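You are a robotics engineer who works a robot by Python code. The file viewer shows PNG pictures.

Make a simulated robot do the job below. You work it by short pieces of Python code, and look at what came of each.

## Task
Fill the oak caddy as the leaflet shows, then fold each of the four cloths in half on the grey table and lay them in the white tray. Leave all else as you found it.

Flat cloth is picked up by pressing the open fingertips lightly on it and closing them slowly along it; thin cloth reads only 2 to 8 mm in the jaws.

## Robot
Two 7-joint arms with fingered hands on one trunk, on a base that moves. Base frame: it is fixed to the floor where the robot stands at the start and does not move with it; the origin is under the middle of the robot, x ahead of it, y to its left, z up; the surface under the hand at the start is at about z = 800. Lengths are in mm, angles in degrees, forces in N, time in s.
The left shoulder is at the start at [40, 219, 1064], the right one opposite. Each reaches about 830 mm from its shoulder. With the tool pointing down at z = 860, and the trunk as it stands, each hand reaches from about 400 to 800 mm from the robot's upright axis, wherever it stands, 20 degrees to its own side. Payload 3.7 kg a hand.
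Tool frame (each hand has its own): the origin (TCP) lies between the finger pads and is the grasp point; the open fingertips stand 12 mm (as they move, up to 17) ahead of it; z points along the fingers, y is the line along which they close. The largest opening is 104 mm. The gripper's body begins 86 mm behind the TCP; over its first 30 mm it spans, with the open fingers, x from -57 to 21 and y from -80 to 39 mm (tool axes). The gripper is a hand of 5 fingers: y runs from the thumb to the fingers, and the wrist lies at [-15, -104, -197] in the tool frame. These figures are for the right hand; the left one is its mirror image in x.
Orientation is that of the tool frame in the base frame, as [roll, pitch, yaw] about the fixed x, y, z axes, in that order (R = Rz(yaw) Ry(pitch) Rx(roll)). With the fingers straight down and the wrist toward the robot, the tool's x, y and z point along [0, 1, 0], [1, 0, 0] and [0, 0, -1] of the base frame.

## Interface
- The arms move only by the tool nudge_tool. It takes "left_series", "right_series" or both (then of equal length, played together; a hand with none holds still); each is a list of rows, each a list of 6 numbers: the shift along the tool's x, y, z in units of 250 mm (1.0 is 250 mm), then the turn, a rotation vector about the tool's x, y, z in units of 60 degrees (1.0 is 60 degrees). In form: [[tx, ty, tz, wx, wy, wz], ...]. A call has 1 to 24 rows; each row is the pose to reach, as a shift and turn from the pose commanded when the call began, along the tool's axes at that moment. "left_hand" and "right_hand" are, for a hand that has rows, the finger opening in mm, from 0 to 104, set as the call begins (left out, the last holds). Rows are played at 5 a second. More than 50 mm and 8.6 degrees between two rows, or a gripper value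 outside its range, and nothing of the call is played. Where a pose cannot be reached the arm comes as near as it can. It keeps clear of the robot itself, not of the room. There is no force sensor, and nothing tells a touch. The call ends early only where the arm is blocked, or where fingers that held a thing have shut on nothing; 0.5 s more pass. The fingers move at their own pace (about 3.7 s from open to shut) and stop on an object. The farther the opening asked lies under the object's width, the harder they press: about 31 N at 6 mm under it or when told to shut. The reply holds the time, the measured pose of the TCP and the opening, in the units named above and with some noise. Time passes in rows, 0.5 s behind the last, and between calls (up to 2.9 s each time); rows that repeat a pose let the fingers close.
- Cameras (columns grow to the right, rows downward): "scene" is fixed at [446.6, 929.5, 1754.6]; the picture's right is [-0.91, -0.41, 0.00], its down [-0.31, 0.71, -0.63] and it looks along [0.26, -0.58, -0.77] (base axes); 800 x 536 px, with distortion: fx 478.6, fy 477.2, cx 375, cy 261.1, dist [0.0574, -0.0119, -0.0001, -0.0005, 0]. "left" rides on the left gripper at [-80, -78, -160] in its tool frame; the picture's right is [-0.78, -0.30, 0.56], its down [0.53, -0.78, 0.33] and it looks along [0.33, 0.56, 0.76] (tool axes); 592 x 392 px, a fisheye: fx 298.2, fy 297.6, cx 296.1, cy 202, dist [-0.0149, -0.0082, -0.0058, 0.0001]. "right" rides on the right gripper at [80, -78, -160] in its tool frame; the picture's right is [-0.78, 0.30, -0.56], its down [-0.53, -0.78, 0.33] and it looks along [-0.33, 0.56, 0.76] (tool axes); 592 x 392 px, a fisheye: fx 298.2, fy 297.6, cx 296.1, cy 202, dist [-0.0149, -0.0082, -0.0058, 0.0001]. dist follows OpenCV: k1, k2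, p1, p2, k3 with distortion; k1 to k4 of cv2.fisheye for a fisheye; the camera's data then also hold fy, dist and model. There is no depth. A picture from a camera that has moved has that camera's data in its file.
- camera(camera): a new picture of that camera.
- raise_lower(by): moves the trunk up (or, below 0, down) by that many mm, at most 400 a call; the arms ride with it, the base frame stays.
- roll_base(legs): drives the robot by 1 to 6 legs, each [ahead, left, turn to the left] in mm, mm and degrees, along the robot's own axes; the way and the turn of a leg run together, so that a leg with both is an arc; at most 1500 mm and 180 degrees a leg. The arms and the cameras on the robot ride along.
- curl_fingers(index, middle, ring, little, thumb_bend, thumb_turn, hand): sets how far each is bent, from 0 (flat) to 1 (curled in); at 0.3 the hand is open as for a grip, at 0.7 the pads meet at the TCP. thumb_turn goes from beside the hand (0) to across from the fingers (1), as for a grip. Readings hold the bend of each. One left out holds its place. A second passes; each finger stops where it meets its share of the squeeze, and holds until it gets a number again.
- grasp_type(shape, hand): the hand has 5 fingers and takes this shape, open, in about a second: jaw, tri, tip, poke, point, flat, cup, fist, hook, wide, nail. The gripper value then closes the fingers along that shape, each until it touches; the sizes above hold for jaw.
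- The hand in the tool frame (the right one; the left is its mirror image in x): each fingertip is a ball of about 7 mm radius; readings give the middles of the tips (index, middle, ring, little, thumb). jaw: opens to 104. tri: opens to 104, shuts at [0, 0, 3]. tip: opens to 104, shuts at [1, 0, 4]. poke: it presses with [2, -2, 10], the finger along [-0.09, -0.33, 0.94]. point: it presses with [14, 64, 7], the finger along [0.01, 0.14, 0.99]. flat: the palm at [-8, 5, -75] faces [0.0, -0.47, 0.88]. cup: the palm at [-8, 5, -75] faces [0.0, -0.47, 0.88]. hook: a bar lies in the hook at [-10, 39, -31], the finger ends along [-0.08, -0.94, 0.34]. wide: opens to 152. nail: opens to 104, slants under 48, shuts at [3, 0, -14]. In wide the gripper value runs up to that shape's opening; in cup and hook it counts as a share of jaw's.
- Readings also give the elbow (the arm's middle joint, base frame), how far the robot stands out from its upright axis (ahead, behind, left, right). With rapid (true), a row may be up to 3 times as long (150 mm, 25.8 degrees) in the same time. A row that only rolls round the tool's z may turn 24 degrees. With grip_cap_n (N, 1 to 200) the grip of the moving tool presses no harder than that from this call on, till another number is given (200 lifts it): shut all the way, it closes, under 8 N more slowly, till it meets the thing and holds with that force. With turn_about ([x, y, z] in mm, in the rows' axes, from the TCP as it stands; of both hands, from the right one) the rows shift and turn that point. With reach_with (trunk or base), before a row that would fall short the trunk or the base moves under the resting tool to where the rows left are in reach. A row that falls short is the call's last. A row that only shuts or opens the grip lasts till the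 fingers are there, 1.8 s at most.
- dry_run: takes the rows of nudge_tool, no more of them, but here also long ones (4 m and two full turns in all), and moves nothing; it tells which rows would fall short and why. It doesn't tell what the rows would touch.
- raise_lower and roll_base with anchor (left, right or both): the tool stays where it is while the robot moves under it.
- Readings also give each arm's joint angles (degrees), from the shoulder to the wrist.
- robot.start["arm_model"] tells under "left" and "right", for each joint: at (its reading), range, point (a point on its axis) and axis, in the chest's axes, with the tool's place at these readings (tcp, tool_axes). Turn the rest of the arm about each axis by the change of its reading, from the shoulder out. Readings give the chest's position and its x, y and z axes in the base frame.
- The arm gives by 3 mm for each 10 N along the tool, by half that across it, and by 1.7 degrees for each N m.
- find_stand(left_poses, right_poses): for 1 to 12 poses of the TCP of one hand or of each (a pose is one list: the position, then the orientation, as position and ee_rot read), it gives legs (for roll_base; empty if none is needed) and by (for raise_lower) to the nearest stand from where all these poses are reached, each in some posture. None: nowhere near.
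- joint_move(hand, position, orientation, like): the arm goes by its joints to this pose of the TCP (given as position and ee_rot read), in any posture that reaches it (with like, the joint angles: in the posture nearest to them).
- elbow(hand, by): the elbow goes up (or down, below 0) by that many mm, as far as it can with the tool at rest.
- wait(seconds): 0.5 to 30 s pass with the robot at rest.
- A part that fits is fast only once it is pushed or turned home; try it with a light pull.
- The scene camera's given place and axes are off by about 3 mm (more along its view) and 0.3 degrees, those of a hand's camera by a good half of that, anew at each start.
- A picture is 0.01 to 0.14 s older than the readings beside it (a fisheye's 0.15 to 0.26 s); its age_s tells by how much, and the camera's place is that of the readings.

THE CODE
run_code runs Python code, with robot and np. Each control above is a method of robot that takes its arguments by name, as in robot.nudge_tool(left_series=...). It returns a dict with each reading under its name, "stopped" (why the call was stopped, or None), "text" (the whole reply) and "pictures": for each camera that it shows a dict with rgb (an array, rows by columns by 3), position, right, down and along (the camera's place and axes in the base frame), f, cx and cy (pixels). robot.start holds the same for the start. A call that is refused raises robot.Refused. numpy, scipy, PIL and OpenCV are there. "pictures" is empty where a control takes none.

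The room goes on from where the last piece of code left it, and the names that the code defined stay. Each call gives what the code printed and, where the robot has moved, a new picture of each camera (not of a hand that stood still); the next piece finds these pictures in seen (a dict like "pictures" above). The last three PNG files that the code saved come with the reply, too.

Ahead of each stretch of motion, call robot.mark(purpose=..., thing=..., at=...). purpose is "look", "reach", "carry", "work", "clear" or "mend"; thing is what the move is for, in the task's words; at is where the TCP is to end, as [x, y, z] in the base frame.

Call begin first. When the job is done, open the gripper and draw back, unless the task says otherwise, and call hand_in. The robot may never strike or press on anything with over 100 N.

Request:
begin()

```text
The code runs in /workdir/runs/start0.
clock: 0.0
left_position: [461.7, 357.1, 1065.0]
left_ee_rot: [-179.4, -0.2, 89.9]
left_grip_width: 103.8
left_shape: jaw
left_bend: [0.3, 0.3, 0.3, 0.3, 0.3, 0.97]
left_fingertips: [[-5.8, 58.3, 3.3], [10.7, 59.4, 3.7], [28.1, 60.6, -0.1], [43.2, 57.3, -18.4], [0.4, -58.9, 2.4]]
left_joint angles: [94.4, 68.4, -55.2, 104.6, 80.0, -97.3, 31.8]
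left_elbow: [170.9, 508.0, 1085.0]
right_position: [418.9, -83.2, 1074.7]
right_ee_rot: [179.8, 0.0, 90.3]
right_grip_width: 103.8
right_shape: jaw
right_bend: [0.3, 0.3, 0.3, 0.3, 0.3, 0.97]
right_fingertips: [[6.7, 57.6, 3.0], [-10.9, 59.1, 3.9], [-27.9, 58.5, -0.2], [-42.8, 56.7, -19.6], [0.5, -58.2, 2.5]]
right_joint angles: [118.6, 34.4, -79.7, 114.8, 85.8, -97.6, 79.4]
right_elbow: [277.9, -381.8, 1197.9]
trunk travel left (down, up): [-301.0, 170.0]
robot x, y, heading: [0.6, 0.6, -0.1]
stands out: [540.0, 400.0, 580.0, 450.0]
chest position: [1.5, 1.2, 1063.4]
chest axes: [[1.0, 0.0, -0.0013], [0.0, 1.0, -0.0011], [0.0013, 0.0011, 1.0]]
at 0 s; pictures: scene, right, left
```

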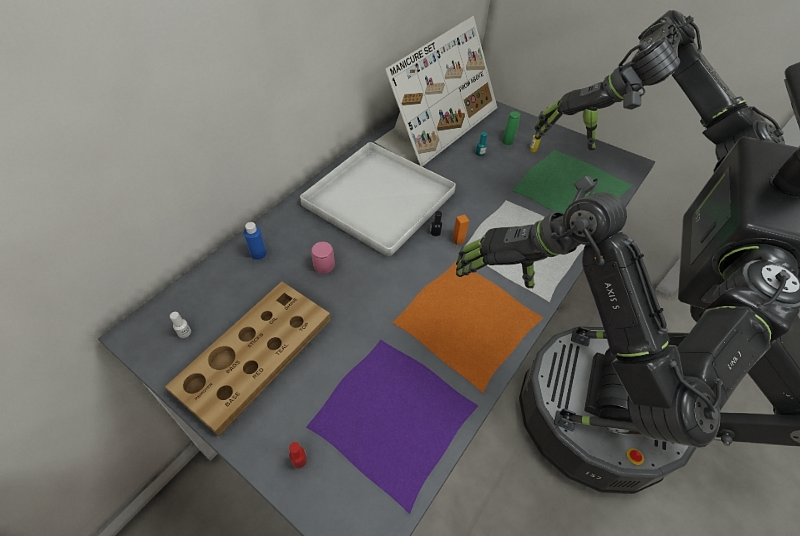

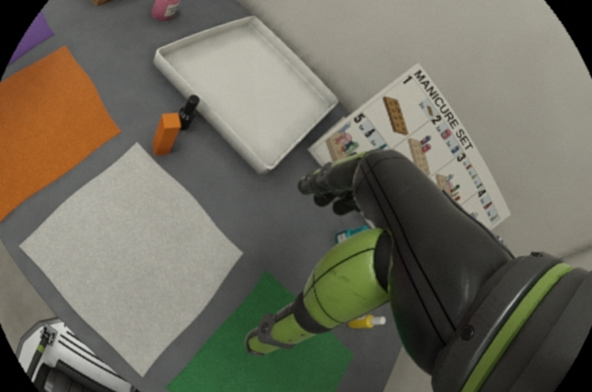

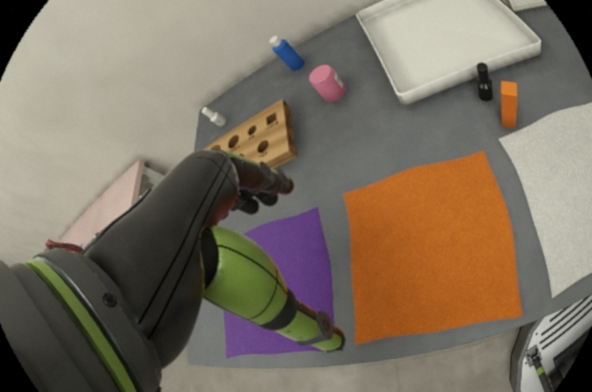

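```python
import cv2, os, json
from PIL import Image
print(os.getcwd(), os.listdir('.'))
S=robot.start
print(S.keys())
for k,v in S['pictures'].items():
    print(k,{a:(b if a!='rgb' else b.shape) for a,b in v.items()})
print(S['arm_model'])
def crop(p,x0,y0,x1,y1,s,name):
    im=Image.fromarray(p['rgb'] if isinstance(p,dict) else p).crop((x0,y0,x1,y1)).resize((int((x1-x0)*s),int((y1-y0)*s)),Image.LANCZOS); im.save(name)
crop(S['pictures']['scene'],375,5,515,175,7,'a.png')
crop(S['pictures']['scene'],150,200,370,480,4,'b.png')
crop(S['pictures']['right'],295,50,525,260,5,'c.png')
```

```text
/workdir/runs/start0 ['now.json', '.link', '.new', '.mark', '.shown', 'printed.txt', 'pics']
dict_keys(['stopped', 'text', 'clock', 'left_position', 'left_ee_rot', 'left_grip_width', 'left_shape', 'left_bend', 'left_fingertips', 'left_joint angles', 'left_elbow', 'right_position', 'right_ee_rot', 'right_grip_width', 'right_shape', 'right_bend', 'right_fingertips', 'right_joint angles', 'right_elbow', 'trunk travel left (down, up)', 'robot x, y, heading', 'stands out', 'chest position', 'chest axes', 'pictures', 'arm_model'])
scene {'position': array([ 446.6,  929.5, 1754.6]), 'right': array([-0.9139, -0.4059,  0.    ]), 'down': array([-0.3142,  0.7073, -0.6333]), 'along': array([ 0.2571, -0.5788, -0.7739]), 'f': 478.6, 'cx': 375.0, 'cy': 261.1, 'fy': 477.2, 'dist': array([ 0.0574, -0.0119, -0.0001, -0.0005,  0.    ]), 'model': 'radial', 'age_s': 0.104, 'rgb': (536, 800, 3)}
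right {'position': array([ 340.4,   -4.2, 1234.1]), 'right': array([ 0.296 , -0.7752,  0.558 ]), 'down': array([-0.7731, -0.5376, -0.3366]), 'along': array([ 0.5609, -0.3318, -0.7584]), 'f': 298.2, 'cx': 296.1, 'cy': 202.0, 'fy': 297.6, 'dist': array([-0.0149, -0.0082, -0.0058,  0.0001]), 'model': 'fisheye', 'age_s': 0.171, 'rgb': (392, 592, 3)}
left {'position': array([ 385.5,  276.7, 1225.2]), 'right': array([-0.303 , -0.7737, -0.5563]), 'down': array([-0.7787,  0.5376, -0.3236]), 'along': array([ 0.5495,  0.3352, -0.7653]), 'f': 298.2, 'cx': 296.1, 'cy': 202.0, 'fy': 297.6, 'dist': array([-0.0149, -0.0082, -0.0058,  0.0001]), 'model': 'fisheye', 'age_s': 0.249, 'rgb': (392, 592, 3)}
{'left': {'at': [94.37, 68.4, -55.2, 104.58, 80.0, -97.25, 31.82], 'range': [[-66.0, 170.0], [-23.0, 147.0], [-147.0, 147.0], [2.0, 144.0], [-164.0, 164.0], [-115.0, 115.0], [-172.0, 172.0]], 'point': [[38.7, 149.4, 0.8], [38.7, 217.9, 0.9], [73.6, 306.4, 3.7], [169.4, 506.8, 22.8], [236.5, 473.9, 82.8], [356.2, 368.9, 202.3], [389.0, 369.1, 158.1]], 'axis': [[0.0, -1.0, -0.0011], [-0.0775, -0.0011, 0.997], [-0.3671, -0.9297, -0.0296], [0.5927, -0.2093, -0.7777], [-0.6014, 0.5272, -0.6002], [-0.4246, -0.8474, -0.3188], [-0.5954, -0.0039, 0.8034]], 'slides': [False, False, False, False, False, False, False], 'tcp': [459.1, 354.9, 4.1], 'tool_axes': [[0.0011, 1.0, 0.0057], [1.0, -0.0011, -0.008], [-0.008, 0.0057, -1.0]]}, 'right': {'at': [118.61, 34.39, -79.72, 114.85, 85.76, -97.58, 79.36], 'range': [[-66.0, 170.0], [-23.0, 147.0], [-147.0, 147.0], [2.0, 144.0], [-164.0, 164.0], [-115.0, 115.0], [-172.0, 172.0]], 'point': [[38.7, -151.8, 0.5], [38.7, -220.3, 0.4], [107.5, -274.1, 38.0], [276.3, -383.4, 134.3], [298.5, -295.6, 165.5], [310.6, -101.7, 209.1], [343.9, -101.4, 165.4]], 'axis':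 [[0.0, -1.0, -0.0011], [0.48, 0.001, -0.8773], [0.7239, -0.5653, 0.3954], [-0.5607, -0.1482, 0.8147], [0.0605, 0.9739, 0.2188], [0.7821, -0.1824, 0.5958], [0.6067, 0.0054, -0.7949]], 'slides': [False, False, False, False, False, False, False], 'tcp': [416.1, -85.6, 12.6], 'tool_axes': [[-0.005, 1.0, 0.0029], [1.0, 0.005, 0.0062], [0.0062, 0.003, -1.0]]}}
at 0 s; pictures: a.png, b.png, c.png
```

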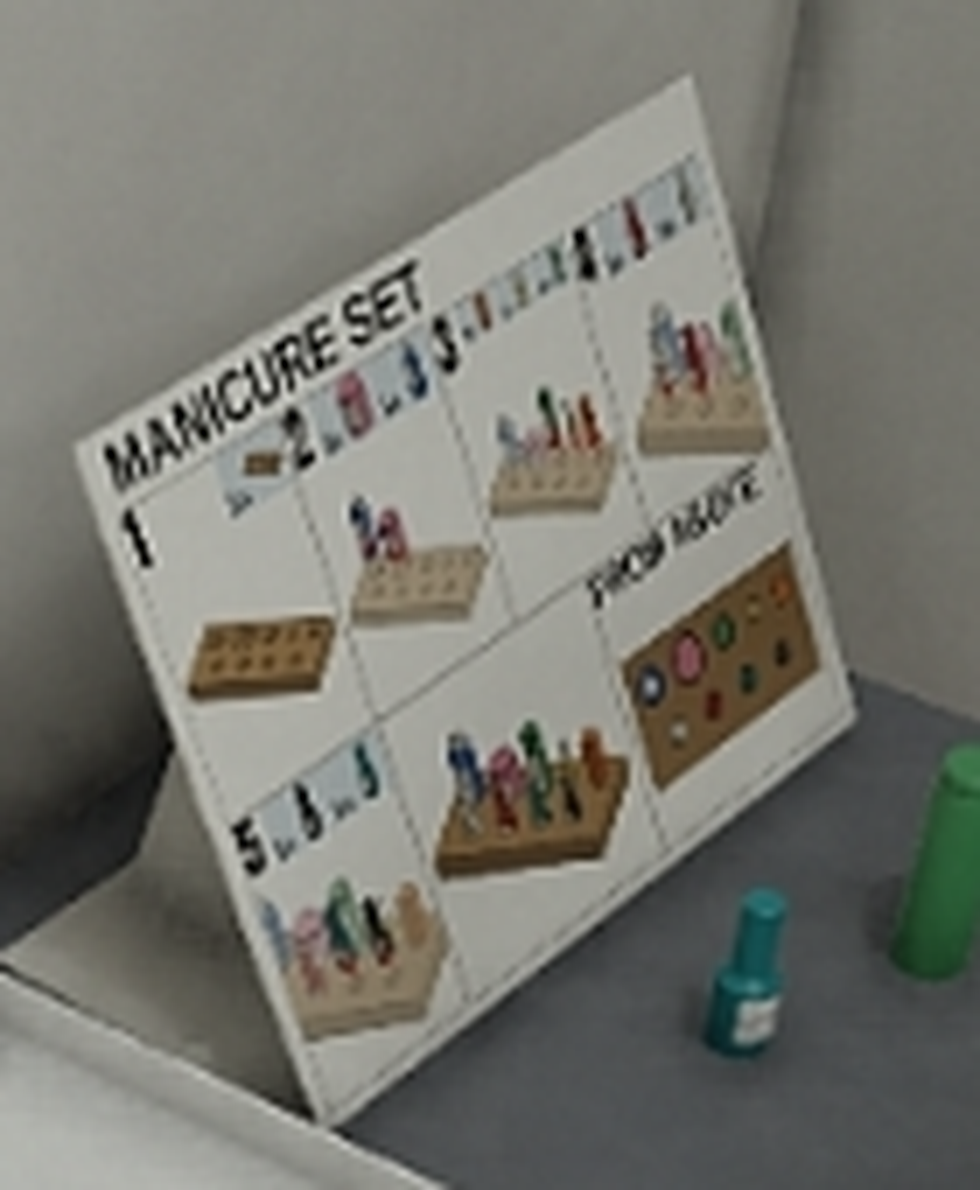

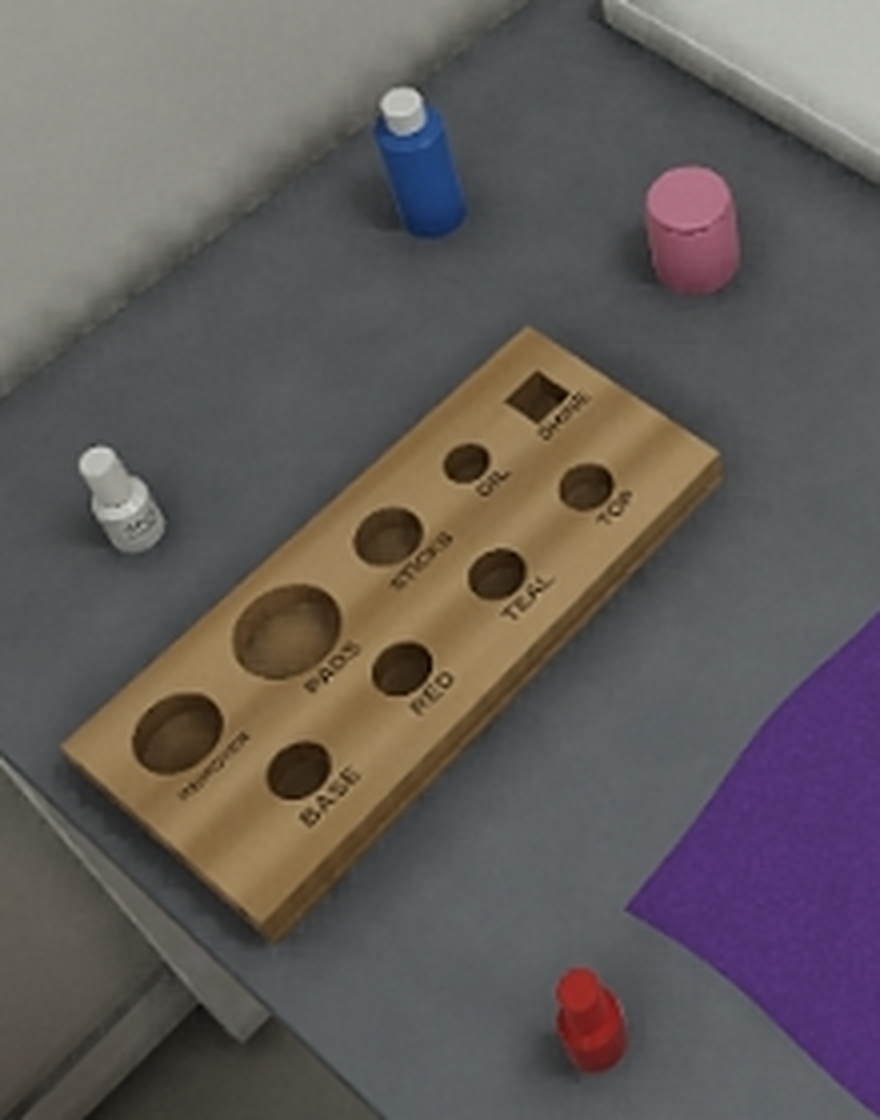

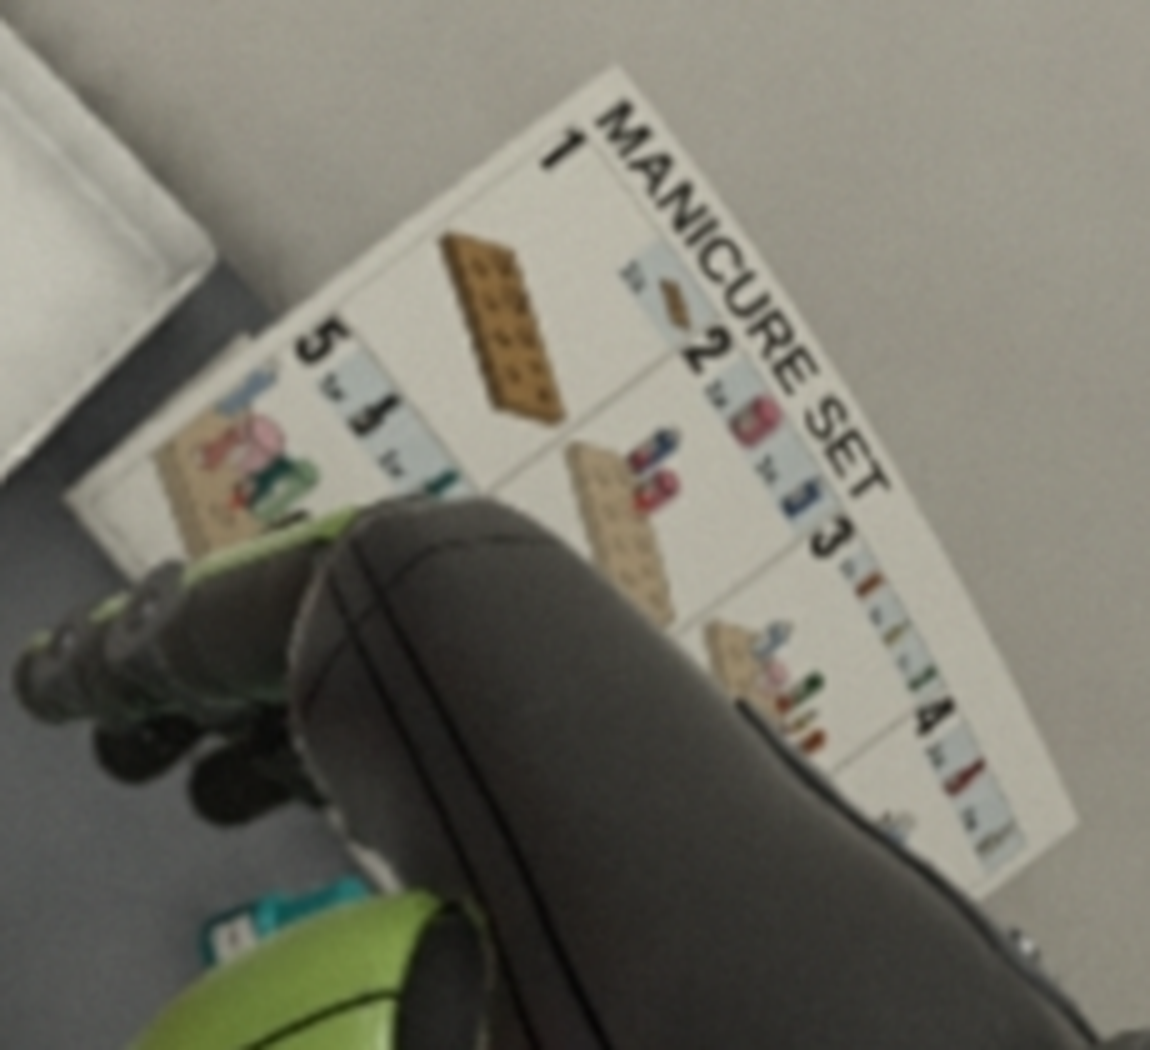

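```python
from scipy.spatial.transform import Rotation as Rot, Slerp
from scipy.optimize import least_squares
from PIL import ImageDraw
np.set_printoptions(precision=1,suppress=True,linewidth=150)
def cam_R(p):
    M=np.array([p['right'],p['down'],p['along']],float)
    U,_,Vt=np.linalg.svd(M); return U@Vt
def cam_K(p): return np.array([[p['f'],0,p['cx']],[0,p['fy'],p['cy']],[0,0,1.]])
def proj(p,P):
    P=np.atleast_2d(np.array(P,float)); Q=(P-p['position'])@cam_R(p).T
    d=p['dist']
    if p['model']=='fisheye':
        r=np.hypot(Q[:,0],Q[:,1])+1e-9; th=np.arctan2(r,Q[:,2])
        td=th*(1+d[0]*th**2+d[1]*th**4+d[2]*th**6+d[3]*th**8)
        x=Q[:,0]/r*td; y=Q[:,1]/r*td
    else:
        a=Q[:,0]/Q[:,2]; b=Q[:,1]/Q[:,2]; r2=a*a+b*b; k=1+d[0]*r2+d[1]*r2*r2+d[4]*r2**3
        x=a*k+2*d[2]*a*b+d[3]*(r2+2*a*a); y=b*k+d[2]*(r2+2*b*b)+2*d[3]*a*b
    return np.stack([x*p['f']+p['cx'],y*p['fy']+p['cy']],1)
def ray(p,uv):
    uv=np.atleast_2d(np.array(uv,float)); d=p['dist']
    if p['model']=='fisheye':
        x=(uv[:,0]-p['cx'])/p['f']; y=(uv[:,1]-p['cy'])/p['fy']; td=np.hypot(x,y)+1e-12; th=td.copy()
        for i in range(20): th=td/(1+d[0]*th**2+d[1]*th**4+d[2]*th**6+d[3]*th**8)
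        v=np.stack([x/td*np.sin(th),y/td*np.sin(th),np.cos(th)],1)
    else:
        n=cv2.undistortPoints(uv.reshape(-1,1,2),cam_K(p),np.array(d,float)).reshape(-1,2)
        v=np.c_[n,np.ones(len(n))]; v/=np.linalg.norm(v,axis=1)[:,None]
    return v@cam_R(p)
def hit(p,uv,z):
    r=ray(p,uv); t=(z-p['position'][2])/r[:,2]
    o=p['position']+r*t[:,None]
    return o[0] if len(o)==1 else o
def tri(obs):
    A=np.zeros((3,3)); b=np.zeros(3)
    for p,uv in obs:
        r=ray(p,uv)[0]; M=np.eye(3)-np.outer(r,r); A+=M; b+=M@p['position']
    X=np.linalg.solve(A,b)
    return X,[np.round(proj(p,X)[0]-uv,1) for p,uv in obs]
def snap(c,n=6):
    ps=[robot.camera(camera=c)['pictures'][c] for i in range(n)]
    p=dict(ps[-1]); p['rgb']=np.clip(np.mean([q['rgb'].astype(float) for q in ps],0)+.5,0,255).astype(np.uint8)
    for k in('position','right','down','along'): p[k]=np.mean([q[k] for q in ps],0)
    return p
def top(p,z,x0,x1,y0,y1,s,name=None,grid=50):
    # picture: up=+x, left=+y
    xs=x1-(np.arange(int((x1-x0)*s))+.5)/s; ys=y1-(np.arange(int((y1-y0)*s))+.5)/s
    X,Y=np.meshgrid(xs,ys,indexing='ij')
    uv=proj(p,np.stack([X.ravel(),Y.ravel(),np.full(X.size,z)],1)).astype(np.float32)
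    im=cv2.remap(p['rgb'],uv[:,0].reshape(X.shape),uv[:,1].reshape(X.shape),cv2.INTER_CUBIC)
    if name:
        I=Image.fromarray(im); D=ImageDraw.Draw(I,'RGBA')
        if grid:
            for x in range(int(np.ceil(x0/grid))*grid,int(x1)+1,grid):
                D.line([(0,(x1-x)*s),(I.width,(x1-x)*s)],fill=(255,255,0,70)); D.text((2,(x1-x)*s),str(x),fill=(255,255,0))
            for y in range(int(np.ceil(y0/grid))*grid,int(y1)+1,grid):
                D.line([((y1-y)*s,0),((y1-y)*s,I.height)],fill=(255,255,0,70)); D.text(((y1-y)*s+2,2),str(y),fill=(255,255,0))
        I.save(name)
    return im
def zoom(p,x0,y0,x1,y1,s,name=None,pts=None,step=10,gain=1.0):
    M=np.array([[s,0,-x0*s],[0,s,-y0*s]],float)
    im=cv2.warpAffine(p['rgb'],M,(int((x1-x0)*s),int((y1-y0)*s)),flags=cv2.INTER_CUBIC)
    if gain!=1: im=np.clip(im.astype(float)*gain,0,255).astype(np.uint8)
    I=Image.fromarray(im); D=ImageDraw.Draw(I,'RGBA')
    if step:
        for x in range(int(np.ceil(x0/step))*step,int(x1),step):
            D.line([((x-x0)*s,0),((x-x0)*s,8)],fill=(255,255,0,255)); D.text(((x-x0)*s+2,8),str(x),fill=(255,255,0))
        for y in range(int(np.ceil(y0/step))*step,int(y1),step):
            D.line([(0,(y-y0)*s),(8,(y-y0)*s)],fill=(255,255,0,255)); D.text((9,(y-y0)*s-4),str(y),fill=(255,255,0))
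    if pts is not None:
        for u,v in pts:
            a,b=(u-x0)*s,(v-y0)*s; D.ellipse([a-1,b-1,a+1,b+1],fill=(0,255,255,255))
    if name: I.save(name)
    return I
P0={c:snap(c,8) for c in('scene','left','right')}
print(robot.camera(camera='scene')['clock'])
top(P0['scene'],800,150,1000,-550,1050,0.9,'a.png')
top(P0['left'],800,150,1000,-550,1050,0.9,'b.png')
top(P0['right'],800,150,1000,-550,1050,0.9,'c.png')
```

```text
Traceback (most recent call last):
  File "code2", line 77, in <module>
    print(robot.camera(camera='scene')['clock'])
          ~~~~~~~~~~~~~~~~~~~~~~~~~~~~^^^^^^^^^
KeyError: 'clock'
at 0 s; pictures: none, as the robot has not moved
```

```python
top(P0['scene'],800,150,1000,-550,1050,0.9,'a.png')
top(P0['left'],800,150,1000,-550,1050,0.9,'b.png')
top(P0['right'],800,150,1000,-550,1050,0.9,'c.png')
r=robot.camera(camera='scene'); print(r.keys(), r['text'])
```

```text
dict_keys(['stopped', 'text', 'taken', 'pictures']) taken
at 0 s; pictures: a.png, b.png, c.png
```

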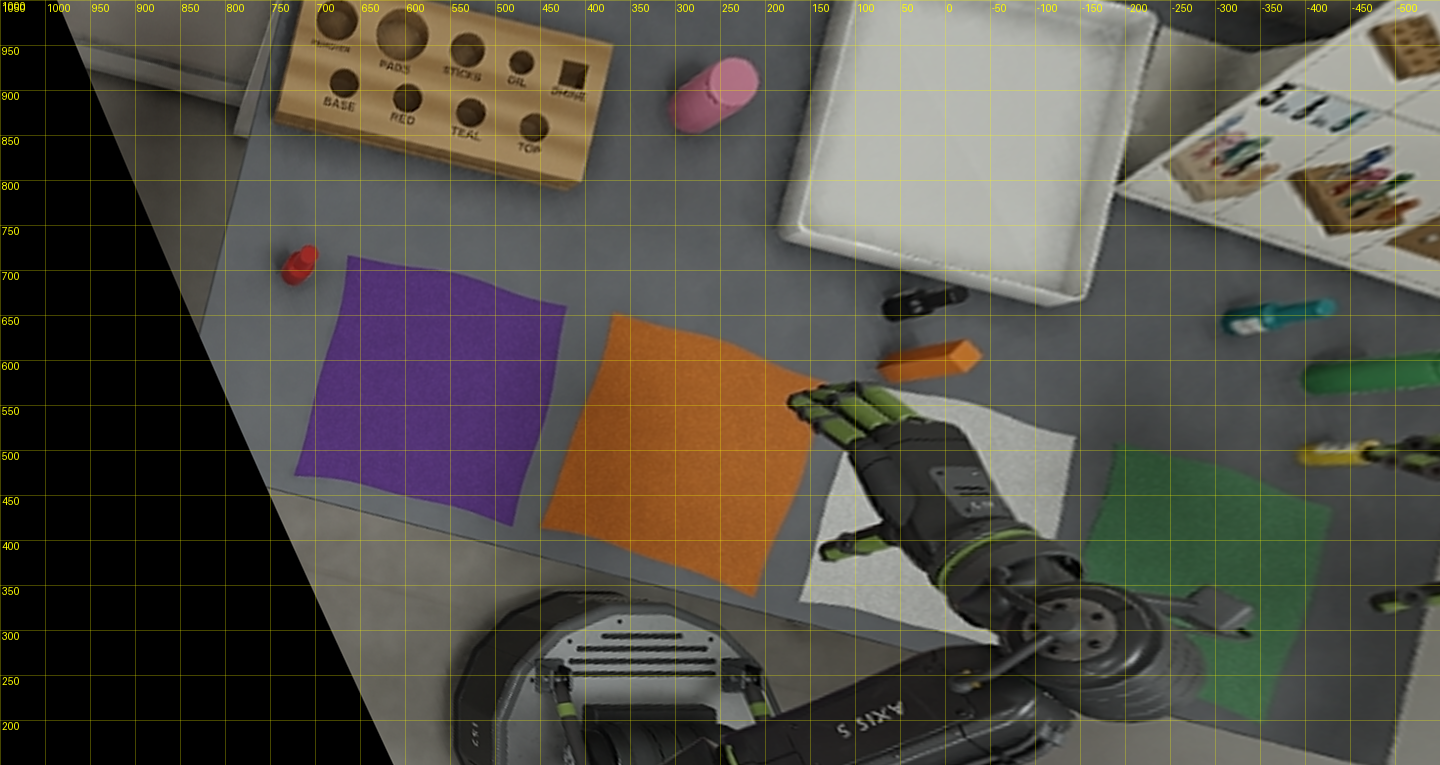

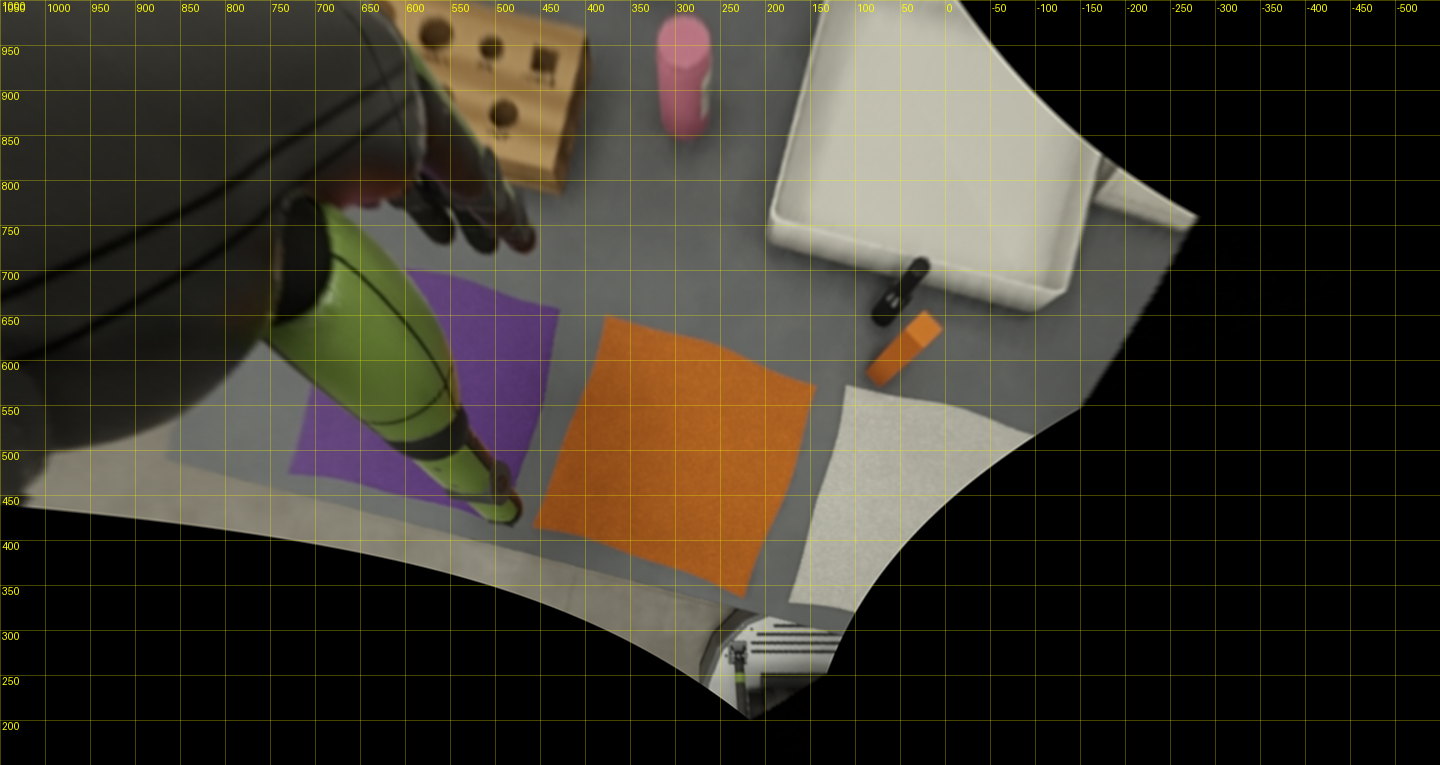

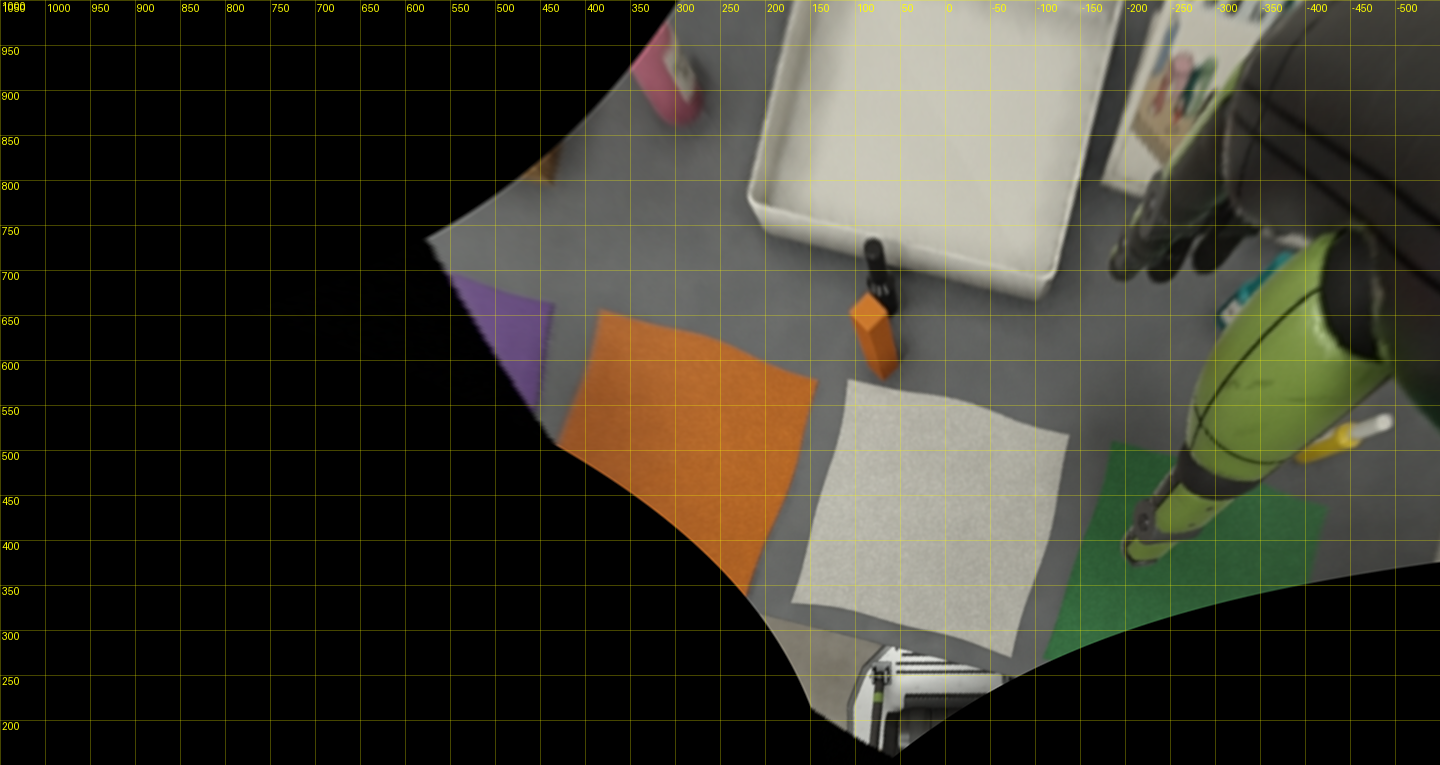

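```python
top(P0['scene'],800,100,1300,-750,1000,0.85,'a.png',grid=100)
zoom(P0['scene'],155,270,340,440,6.5,'b.png')
zoom(P0['scene'],420,100,560,255,7,'c.png')
```

```text
at 0 s; pictures: a.png, b.png, c.png
```

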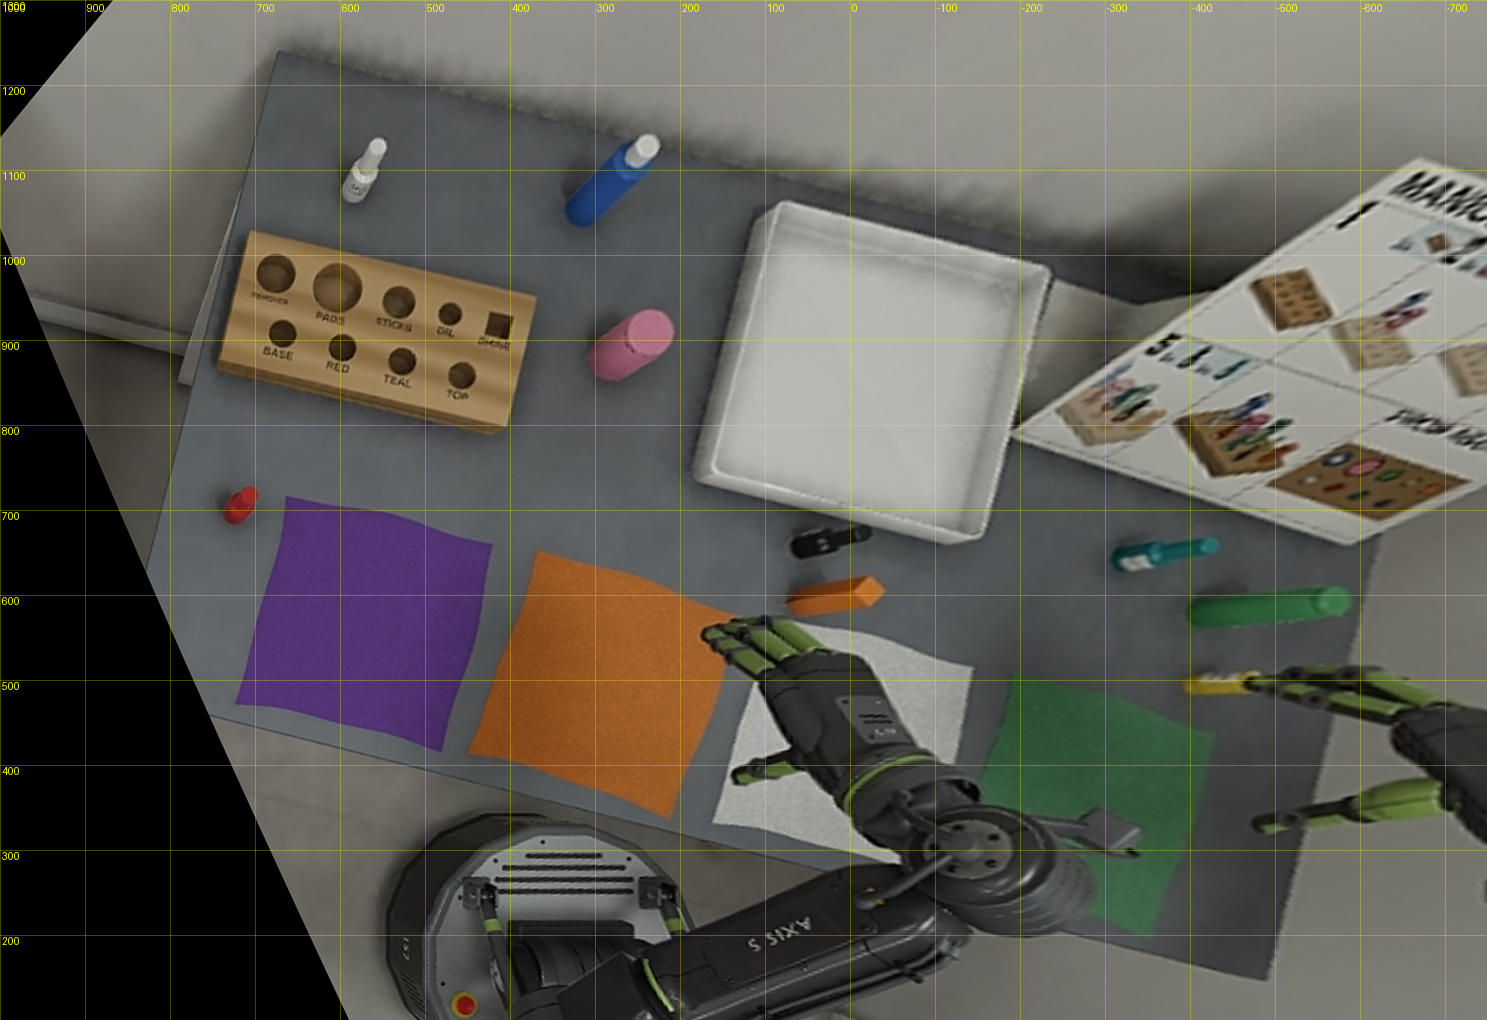

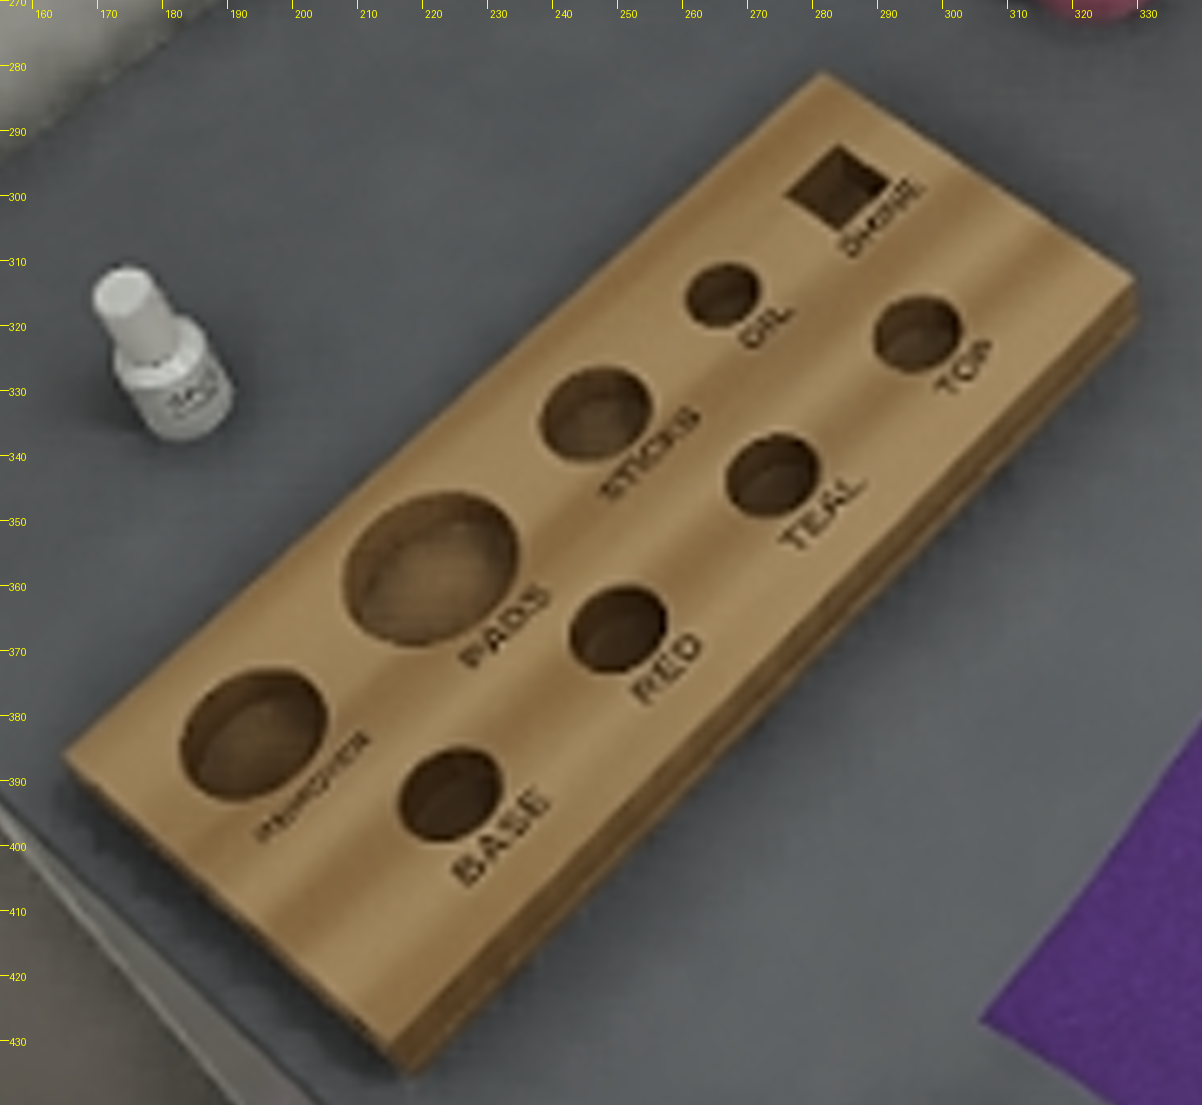

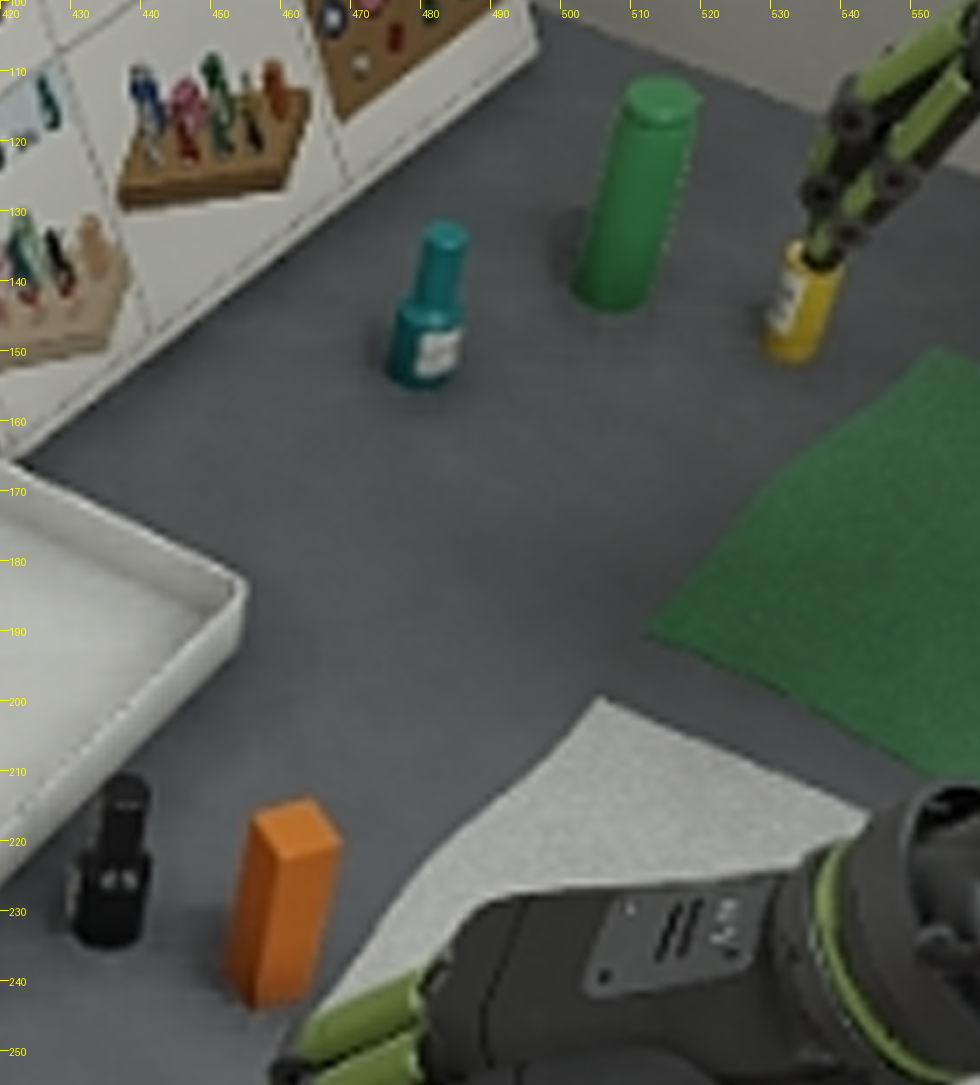

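```python
zoom(P0['left'],190,20,400,200,6,'a.png')
zoom(P0['scene'],230,205,350,285,10,'b.png')
zoom(P0['left'],0,130,300,392,4,'c.png',step=20,gain=1.2)
```

```text
at 0 s; pictures: a.png, b.png, c.png
```

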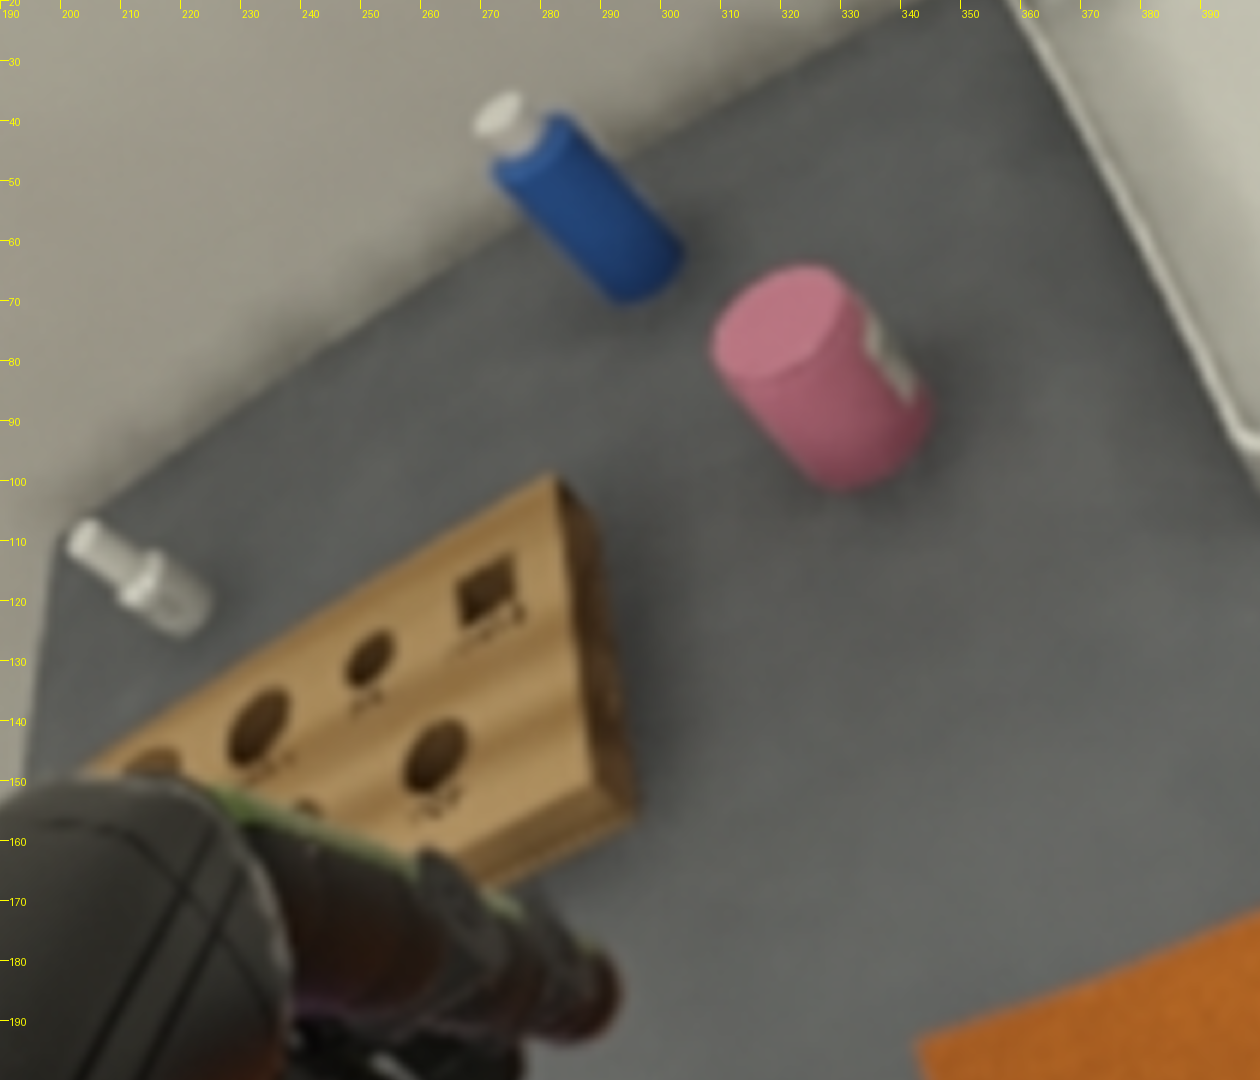

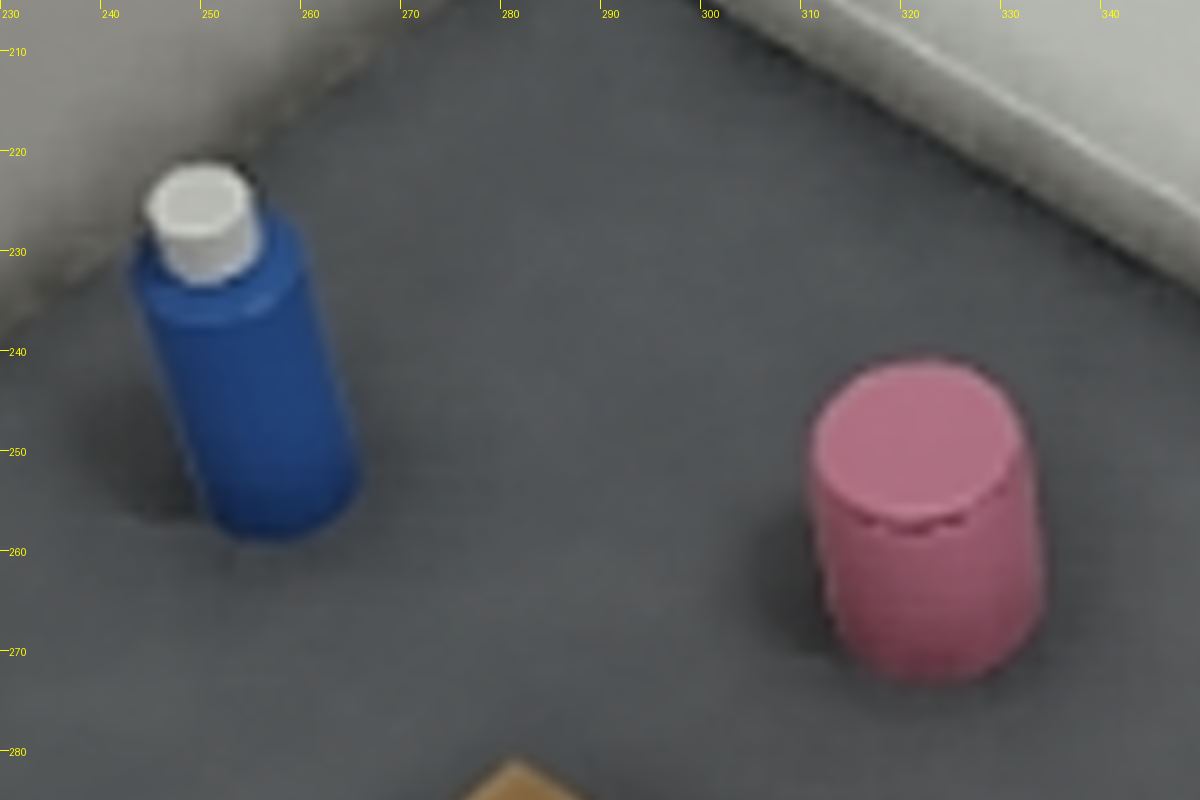

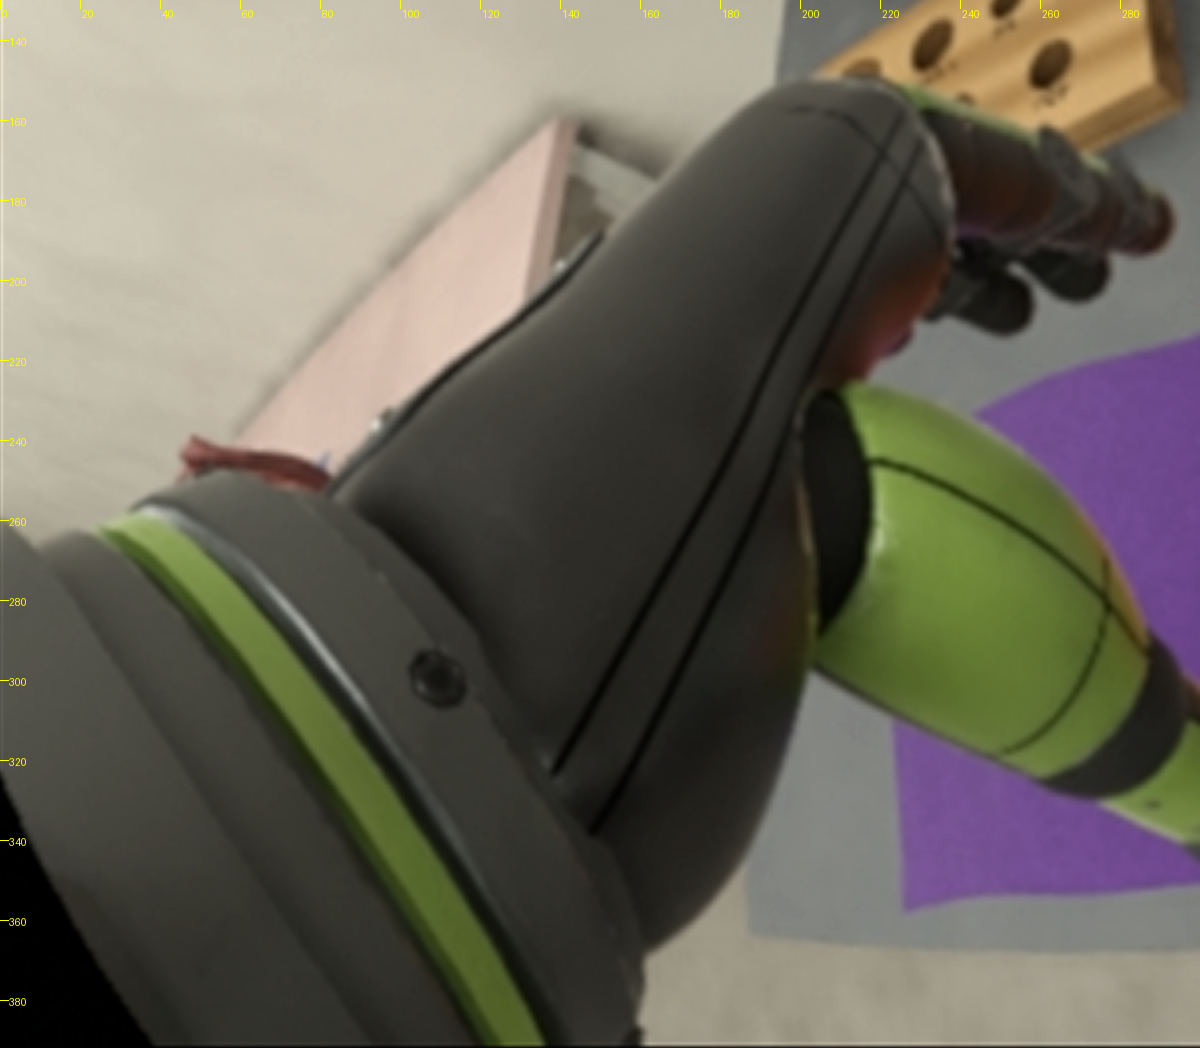

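```python
from scipy.ndimage import map_coordinates, gaussian_filter
def samp(img,uv):
    sh=uv.shape[:-1]; uv=uv.reshape(-1,2)
    return np.stack([map_coordinates(img[...,c],[uv[:,1],uv[:,0]],order=1,mode='nearest') for c in range(3)],-1).reshape(sh+(3,))
def edge_along(p,uv,nrm,R=3.0,sig=0.6):
    img=gaussian_filter(p['rgb'].astype(float),(sig,sig,0))
    t=np.arange(-R-0.5,R+0.51,0.125)
    pr=samp(img,uv[:,None,:]+t[None,:,None]*nrm[:,None,:])
    g=np.linalg.norm(pr[:,8:]-pr[:,:-8],axis=2); tt=t[4:-4]
    out=[];st=[]
    for gi in g:
        k=np.argmax(gi); w=np.clip(gi-0.6*gi[k],0,None)*(abs(tt-tt[k])<1.6)
        out.append((w*tt).sum()/(w.sum()+1e-9)); st.append(gi[k])
    out=np.array(out)
    return uv+out[:,None]*nrm,np.array(st),out
def corner(p,c,a,b,l0=3,l1=14):
    # corner near c with edges toward a and b
    c=np.array(c,float)
    ds=[(np.array(e,float)-c)/np.linalg.norm(np.array(e,float)-c) for e in (a,b)]
    for it in range(3):
        L=[];nd=[]
        for d in ds:
            n=np.array([-d[1],d[0]])
            s=np.linspace(l0,l1,12); e,st,_=edge_along(p,c+s[:,None]*d,np.tile(n,(12,1)),R=2.5)
            m=e.mean(0); v=np.linalg.svd(e-m)[2][0]; v*=np.sign(v@d); nd.append(v); nn=np.array([-v[1],v[0]]); L.append((nn,nn@m))
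        c=np.linalg.solve([L[0][0],L[1][0]],[L[0][1],L[1][1]]); ds=nd
    return c
# rough cloth corners (far-left, far-right, near-right, near-left) from the top views, per camera
CL={'purple':[(715,664),(660,421),(415,481),(472,723)],'orange':[(652,369),(575,135),(337,212),(413,450)],
    'white':[(575,100),(515,-145),(270,-82),(332,162)],'green':[(508,-190),(435,-430),(197,-355),(268,-115)]}
vis={'scene':{'purple':[0,1,2,3],'orange':[0,2,3],'white':[1,3],'green':[0,1,2]},
     'left':{'purple':[1,3],'orange':[0,1,2,3],'white':[0,3]},
     'right':{'purple':[1],'orange':[0,1],'white':[0,1,2,3],'green':[0,1]}}
off={'scene':(0,0),'left':(-2,9),'right':(2,9)}
obs={}
for c in vis:
    allp=[]
    for n,ids in vis[c].items():
        Q=np.array([[x+off[c][0],y+off[c][1],800] for x,y in CL[n]]); uv=proj(P0[c],Q)
        for i in ids:
            k=corner(P0[c],uv[i],uv[i-1],uv[(i+1)%4]); obs[(n,i,c)]=k; allp.append(k)
            print(c,n,i,k,(k-uv[i]),hit(P0[c],k,800))
    zoom(P0[c],0,0,P0[c]['rgb'].shape[1],P0[c]['rgb'].shape[0],2,c+'.png',pts=allp,step=50)
```

```text
scene purple 0 [305.3 426.8] [-0.7 -0.6] [716.8 663.5 800. ]
scene purple 1 [380.3 339.1] [ 0.3 -0.2] [659.5 420.3 800. ]
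scene purple 2 [478.2 405.4] [ 0.5 -0. ] [414.  480.5 800. ]
scene purple 3 [409.2 513.9] [0.3 0.5] [471.3 723.6 800. ]
scene orange 0 [391.6 322.2] [-0.5 -0.3] [653.3 368.6 800. ]
scene orange 2 [543.3 317.5] [0.8 0.2] [335.3 211.9 800. ]
scene orange 3 [482.5 392.7] [-0.3  0.1] [413.5 450.3 800. ]
scene white 1 [505.8 199.8] [0.4 0.2] [ 513.7 -144.5  800. ]
scene white 3 [549.  301.8] [ 0.1 -0. ] [331.8 161.8 800. ]
scene green 0 [511.1 190.7] [-0.6  0.2] [ 509.3 -188.3  800. ]
scene green 1 [553.9 149.2] [ 0.4 -0. ] [ 433.9 -430.6  800. ]
scene green 2 [632.8 184.5] [0.9 0.5] [ 194.5 -353.5  800. ]
left purple 1 [317.4 206.1] [ 1.3 -0.3] [657.1 427.5 800. ]
left purple 3 [225.6 358. ] [ 0.  -1.7] [473.4 730.6 800. ]
left orange 0 [342.5 193.4] [ 0.7 -0.5] [650.  376.5 800. ]
left orange 1 [483.1 150.2] [1.3 0.5] [571.  142.8 800. ]
left orange 2 [521.9 316.1] [-1.7  1. ] [335.2 223.8 800. ]
left orange 3 [354.4 344.7] [-0.6 -1.8] [414.  458.8 800. ]
left white 0 [497.8 138.5] [-0.   0.6] [572.2 109.7 800. ]
left white 3 [551.8 298. ] [-1.7  1. ] [330.4 174.  800. ]
right purple 1 [54.1 34.3] [-0.9 -0.6] [661.9 433.7 800. ]
right orange 0 [64.9 44.6] [-0.5 -1.5] [656.3 382.8 800. ]
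right orange 1 [120.9 131.3] [1.3 0.7] [577.3 141.3 800. ]
right white 0 [136.6 141.4] [ 1.2 -0.4] [578.8 107.7 800. ]
right white 1 [242.8 252.6] [1.  0.9] [ 516.5 -138.2  800. ]
right white 2 [142.1 376.9] [-0.3  1.8] [269.2 -73.5 800. ]
right white 3 [ 18.2 245.5] [-1.2  2.2] [330.2 171.  800. ]
right green 0 [265.3 269.3] [2.4 1. ] [ 510.5 -185.6  800. ]
right green 1 [353.7 353.6] [1.6 0.8] [ 436.6 -425.9  800. ]
at 0 s; pictures: scene.png, left.png, right.png
```

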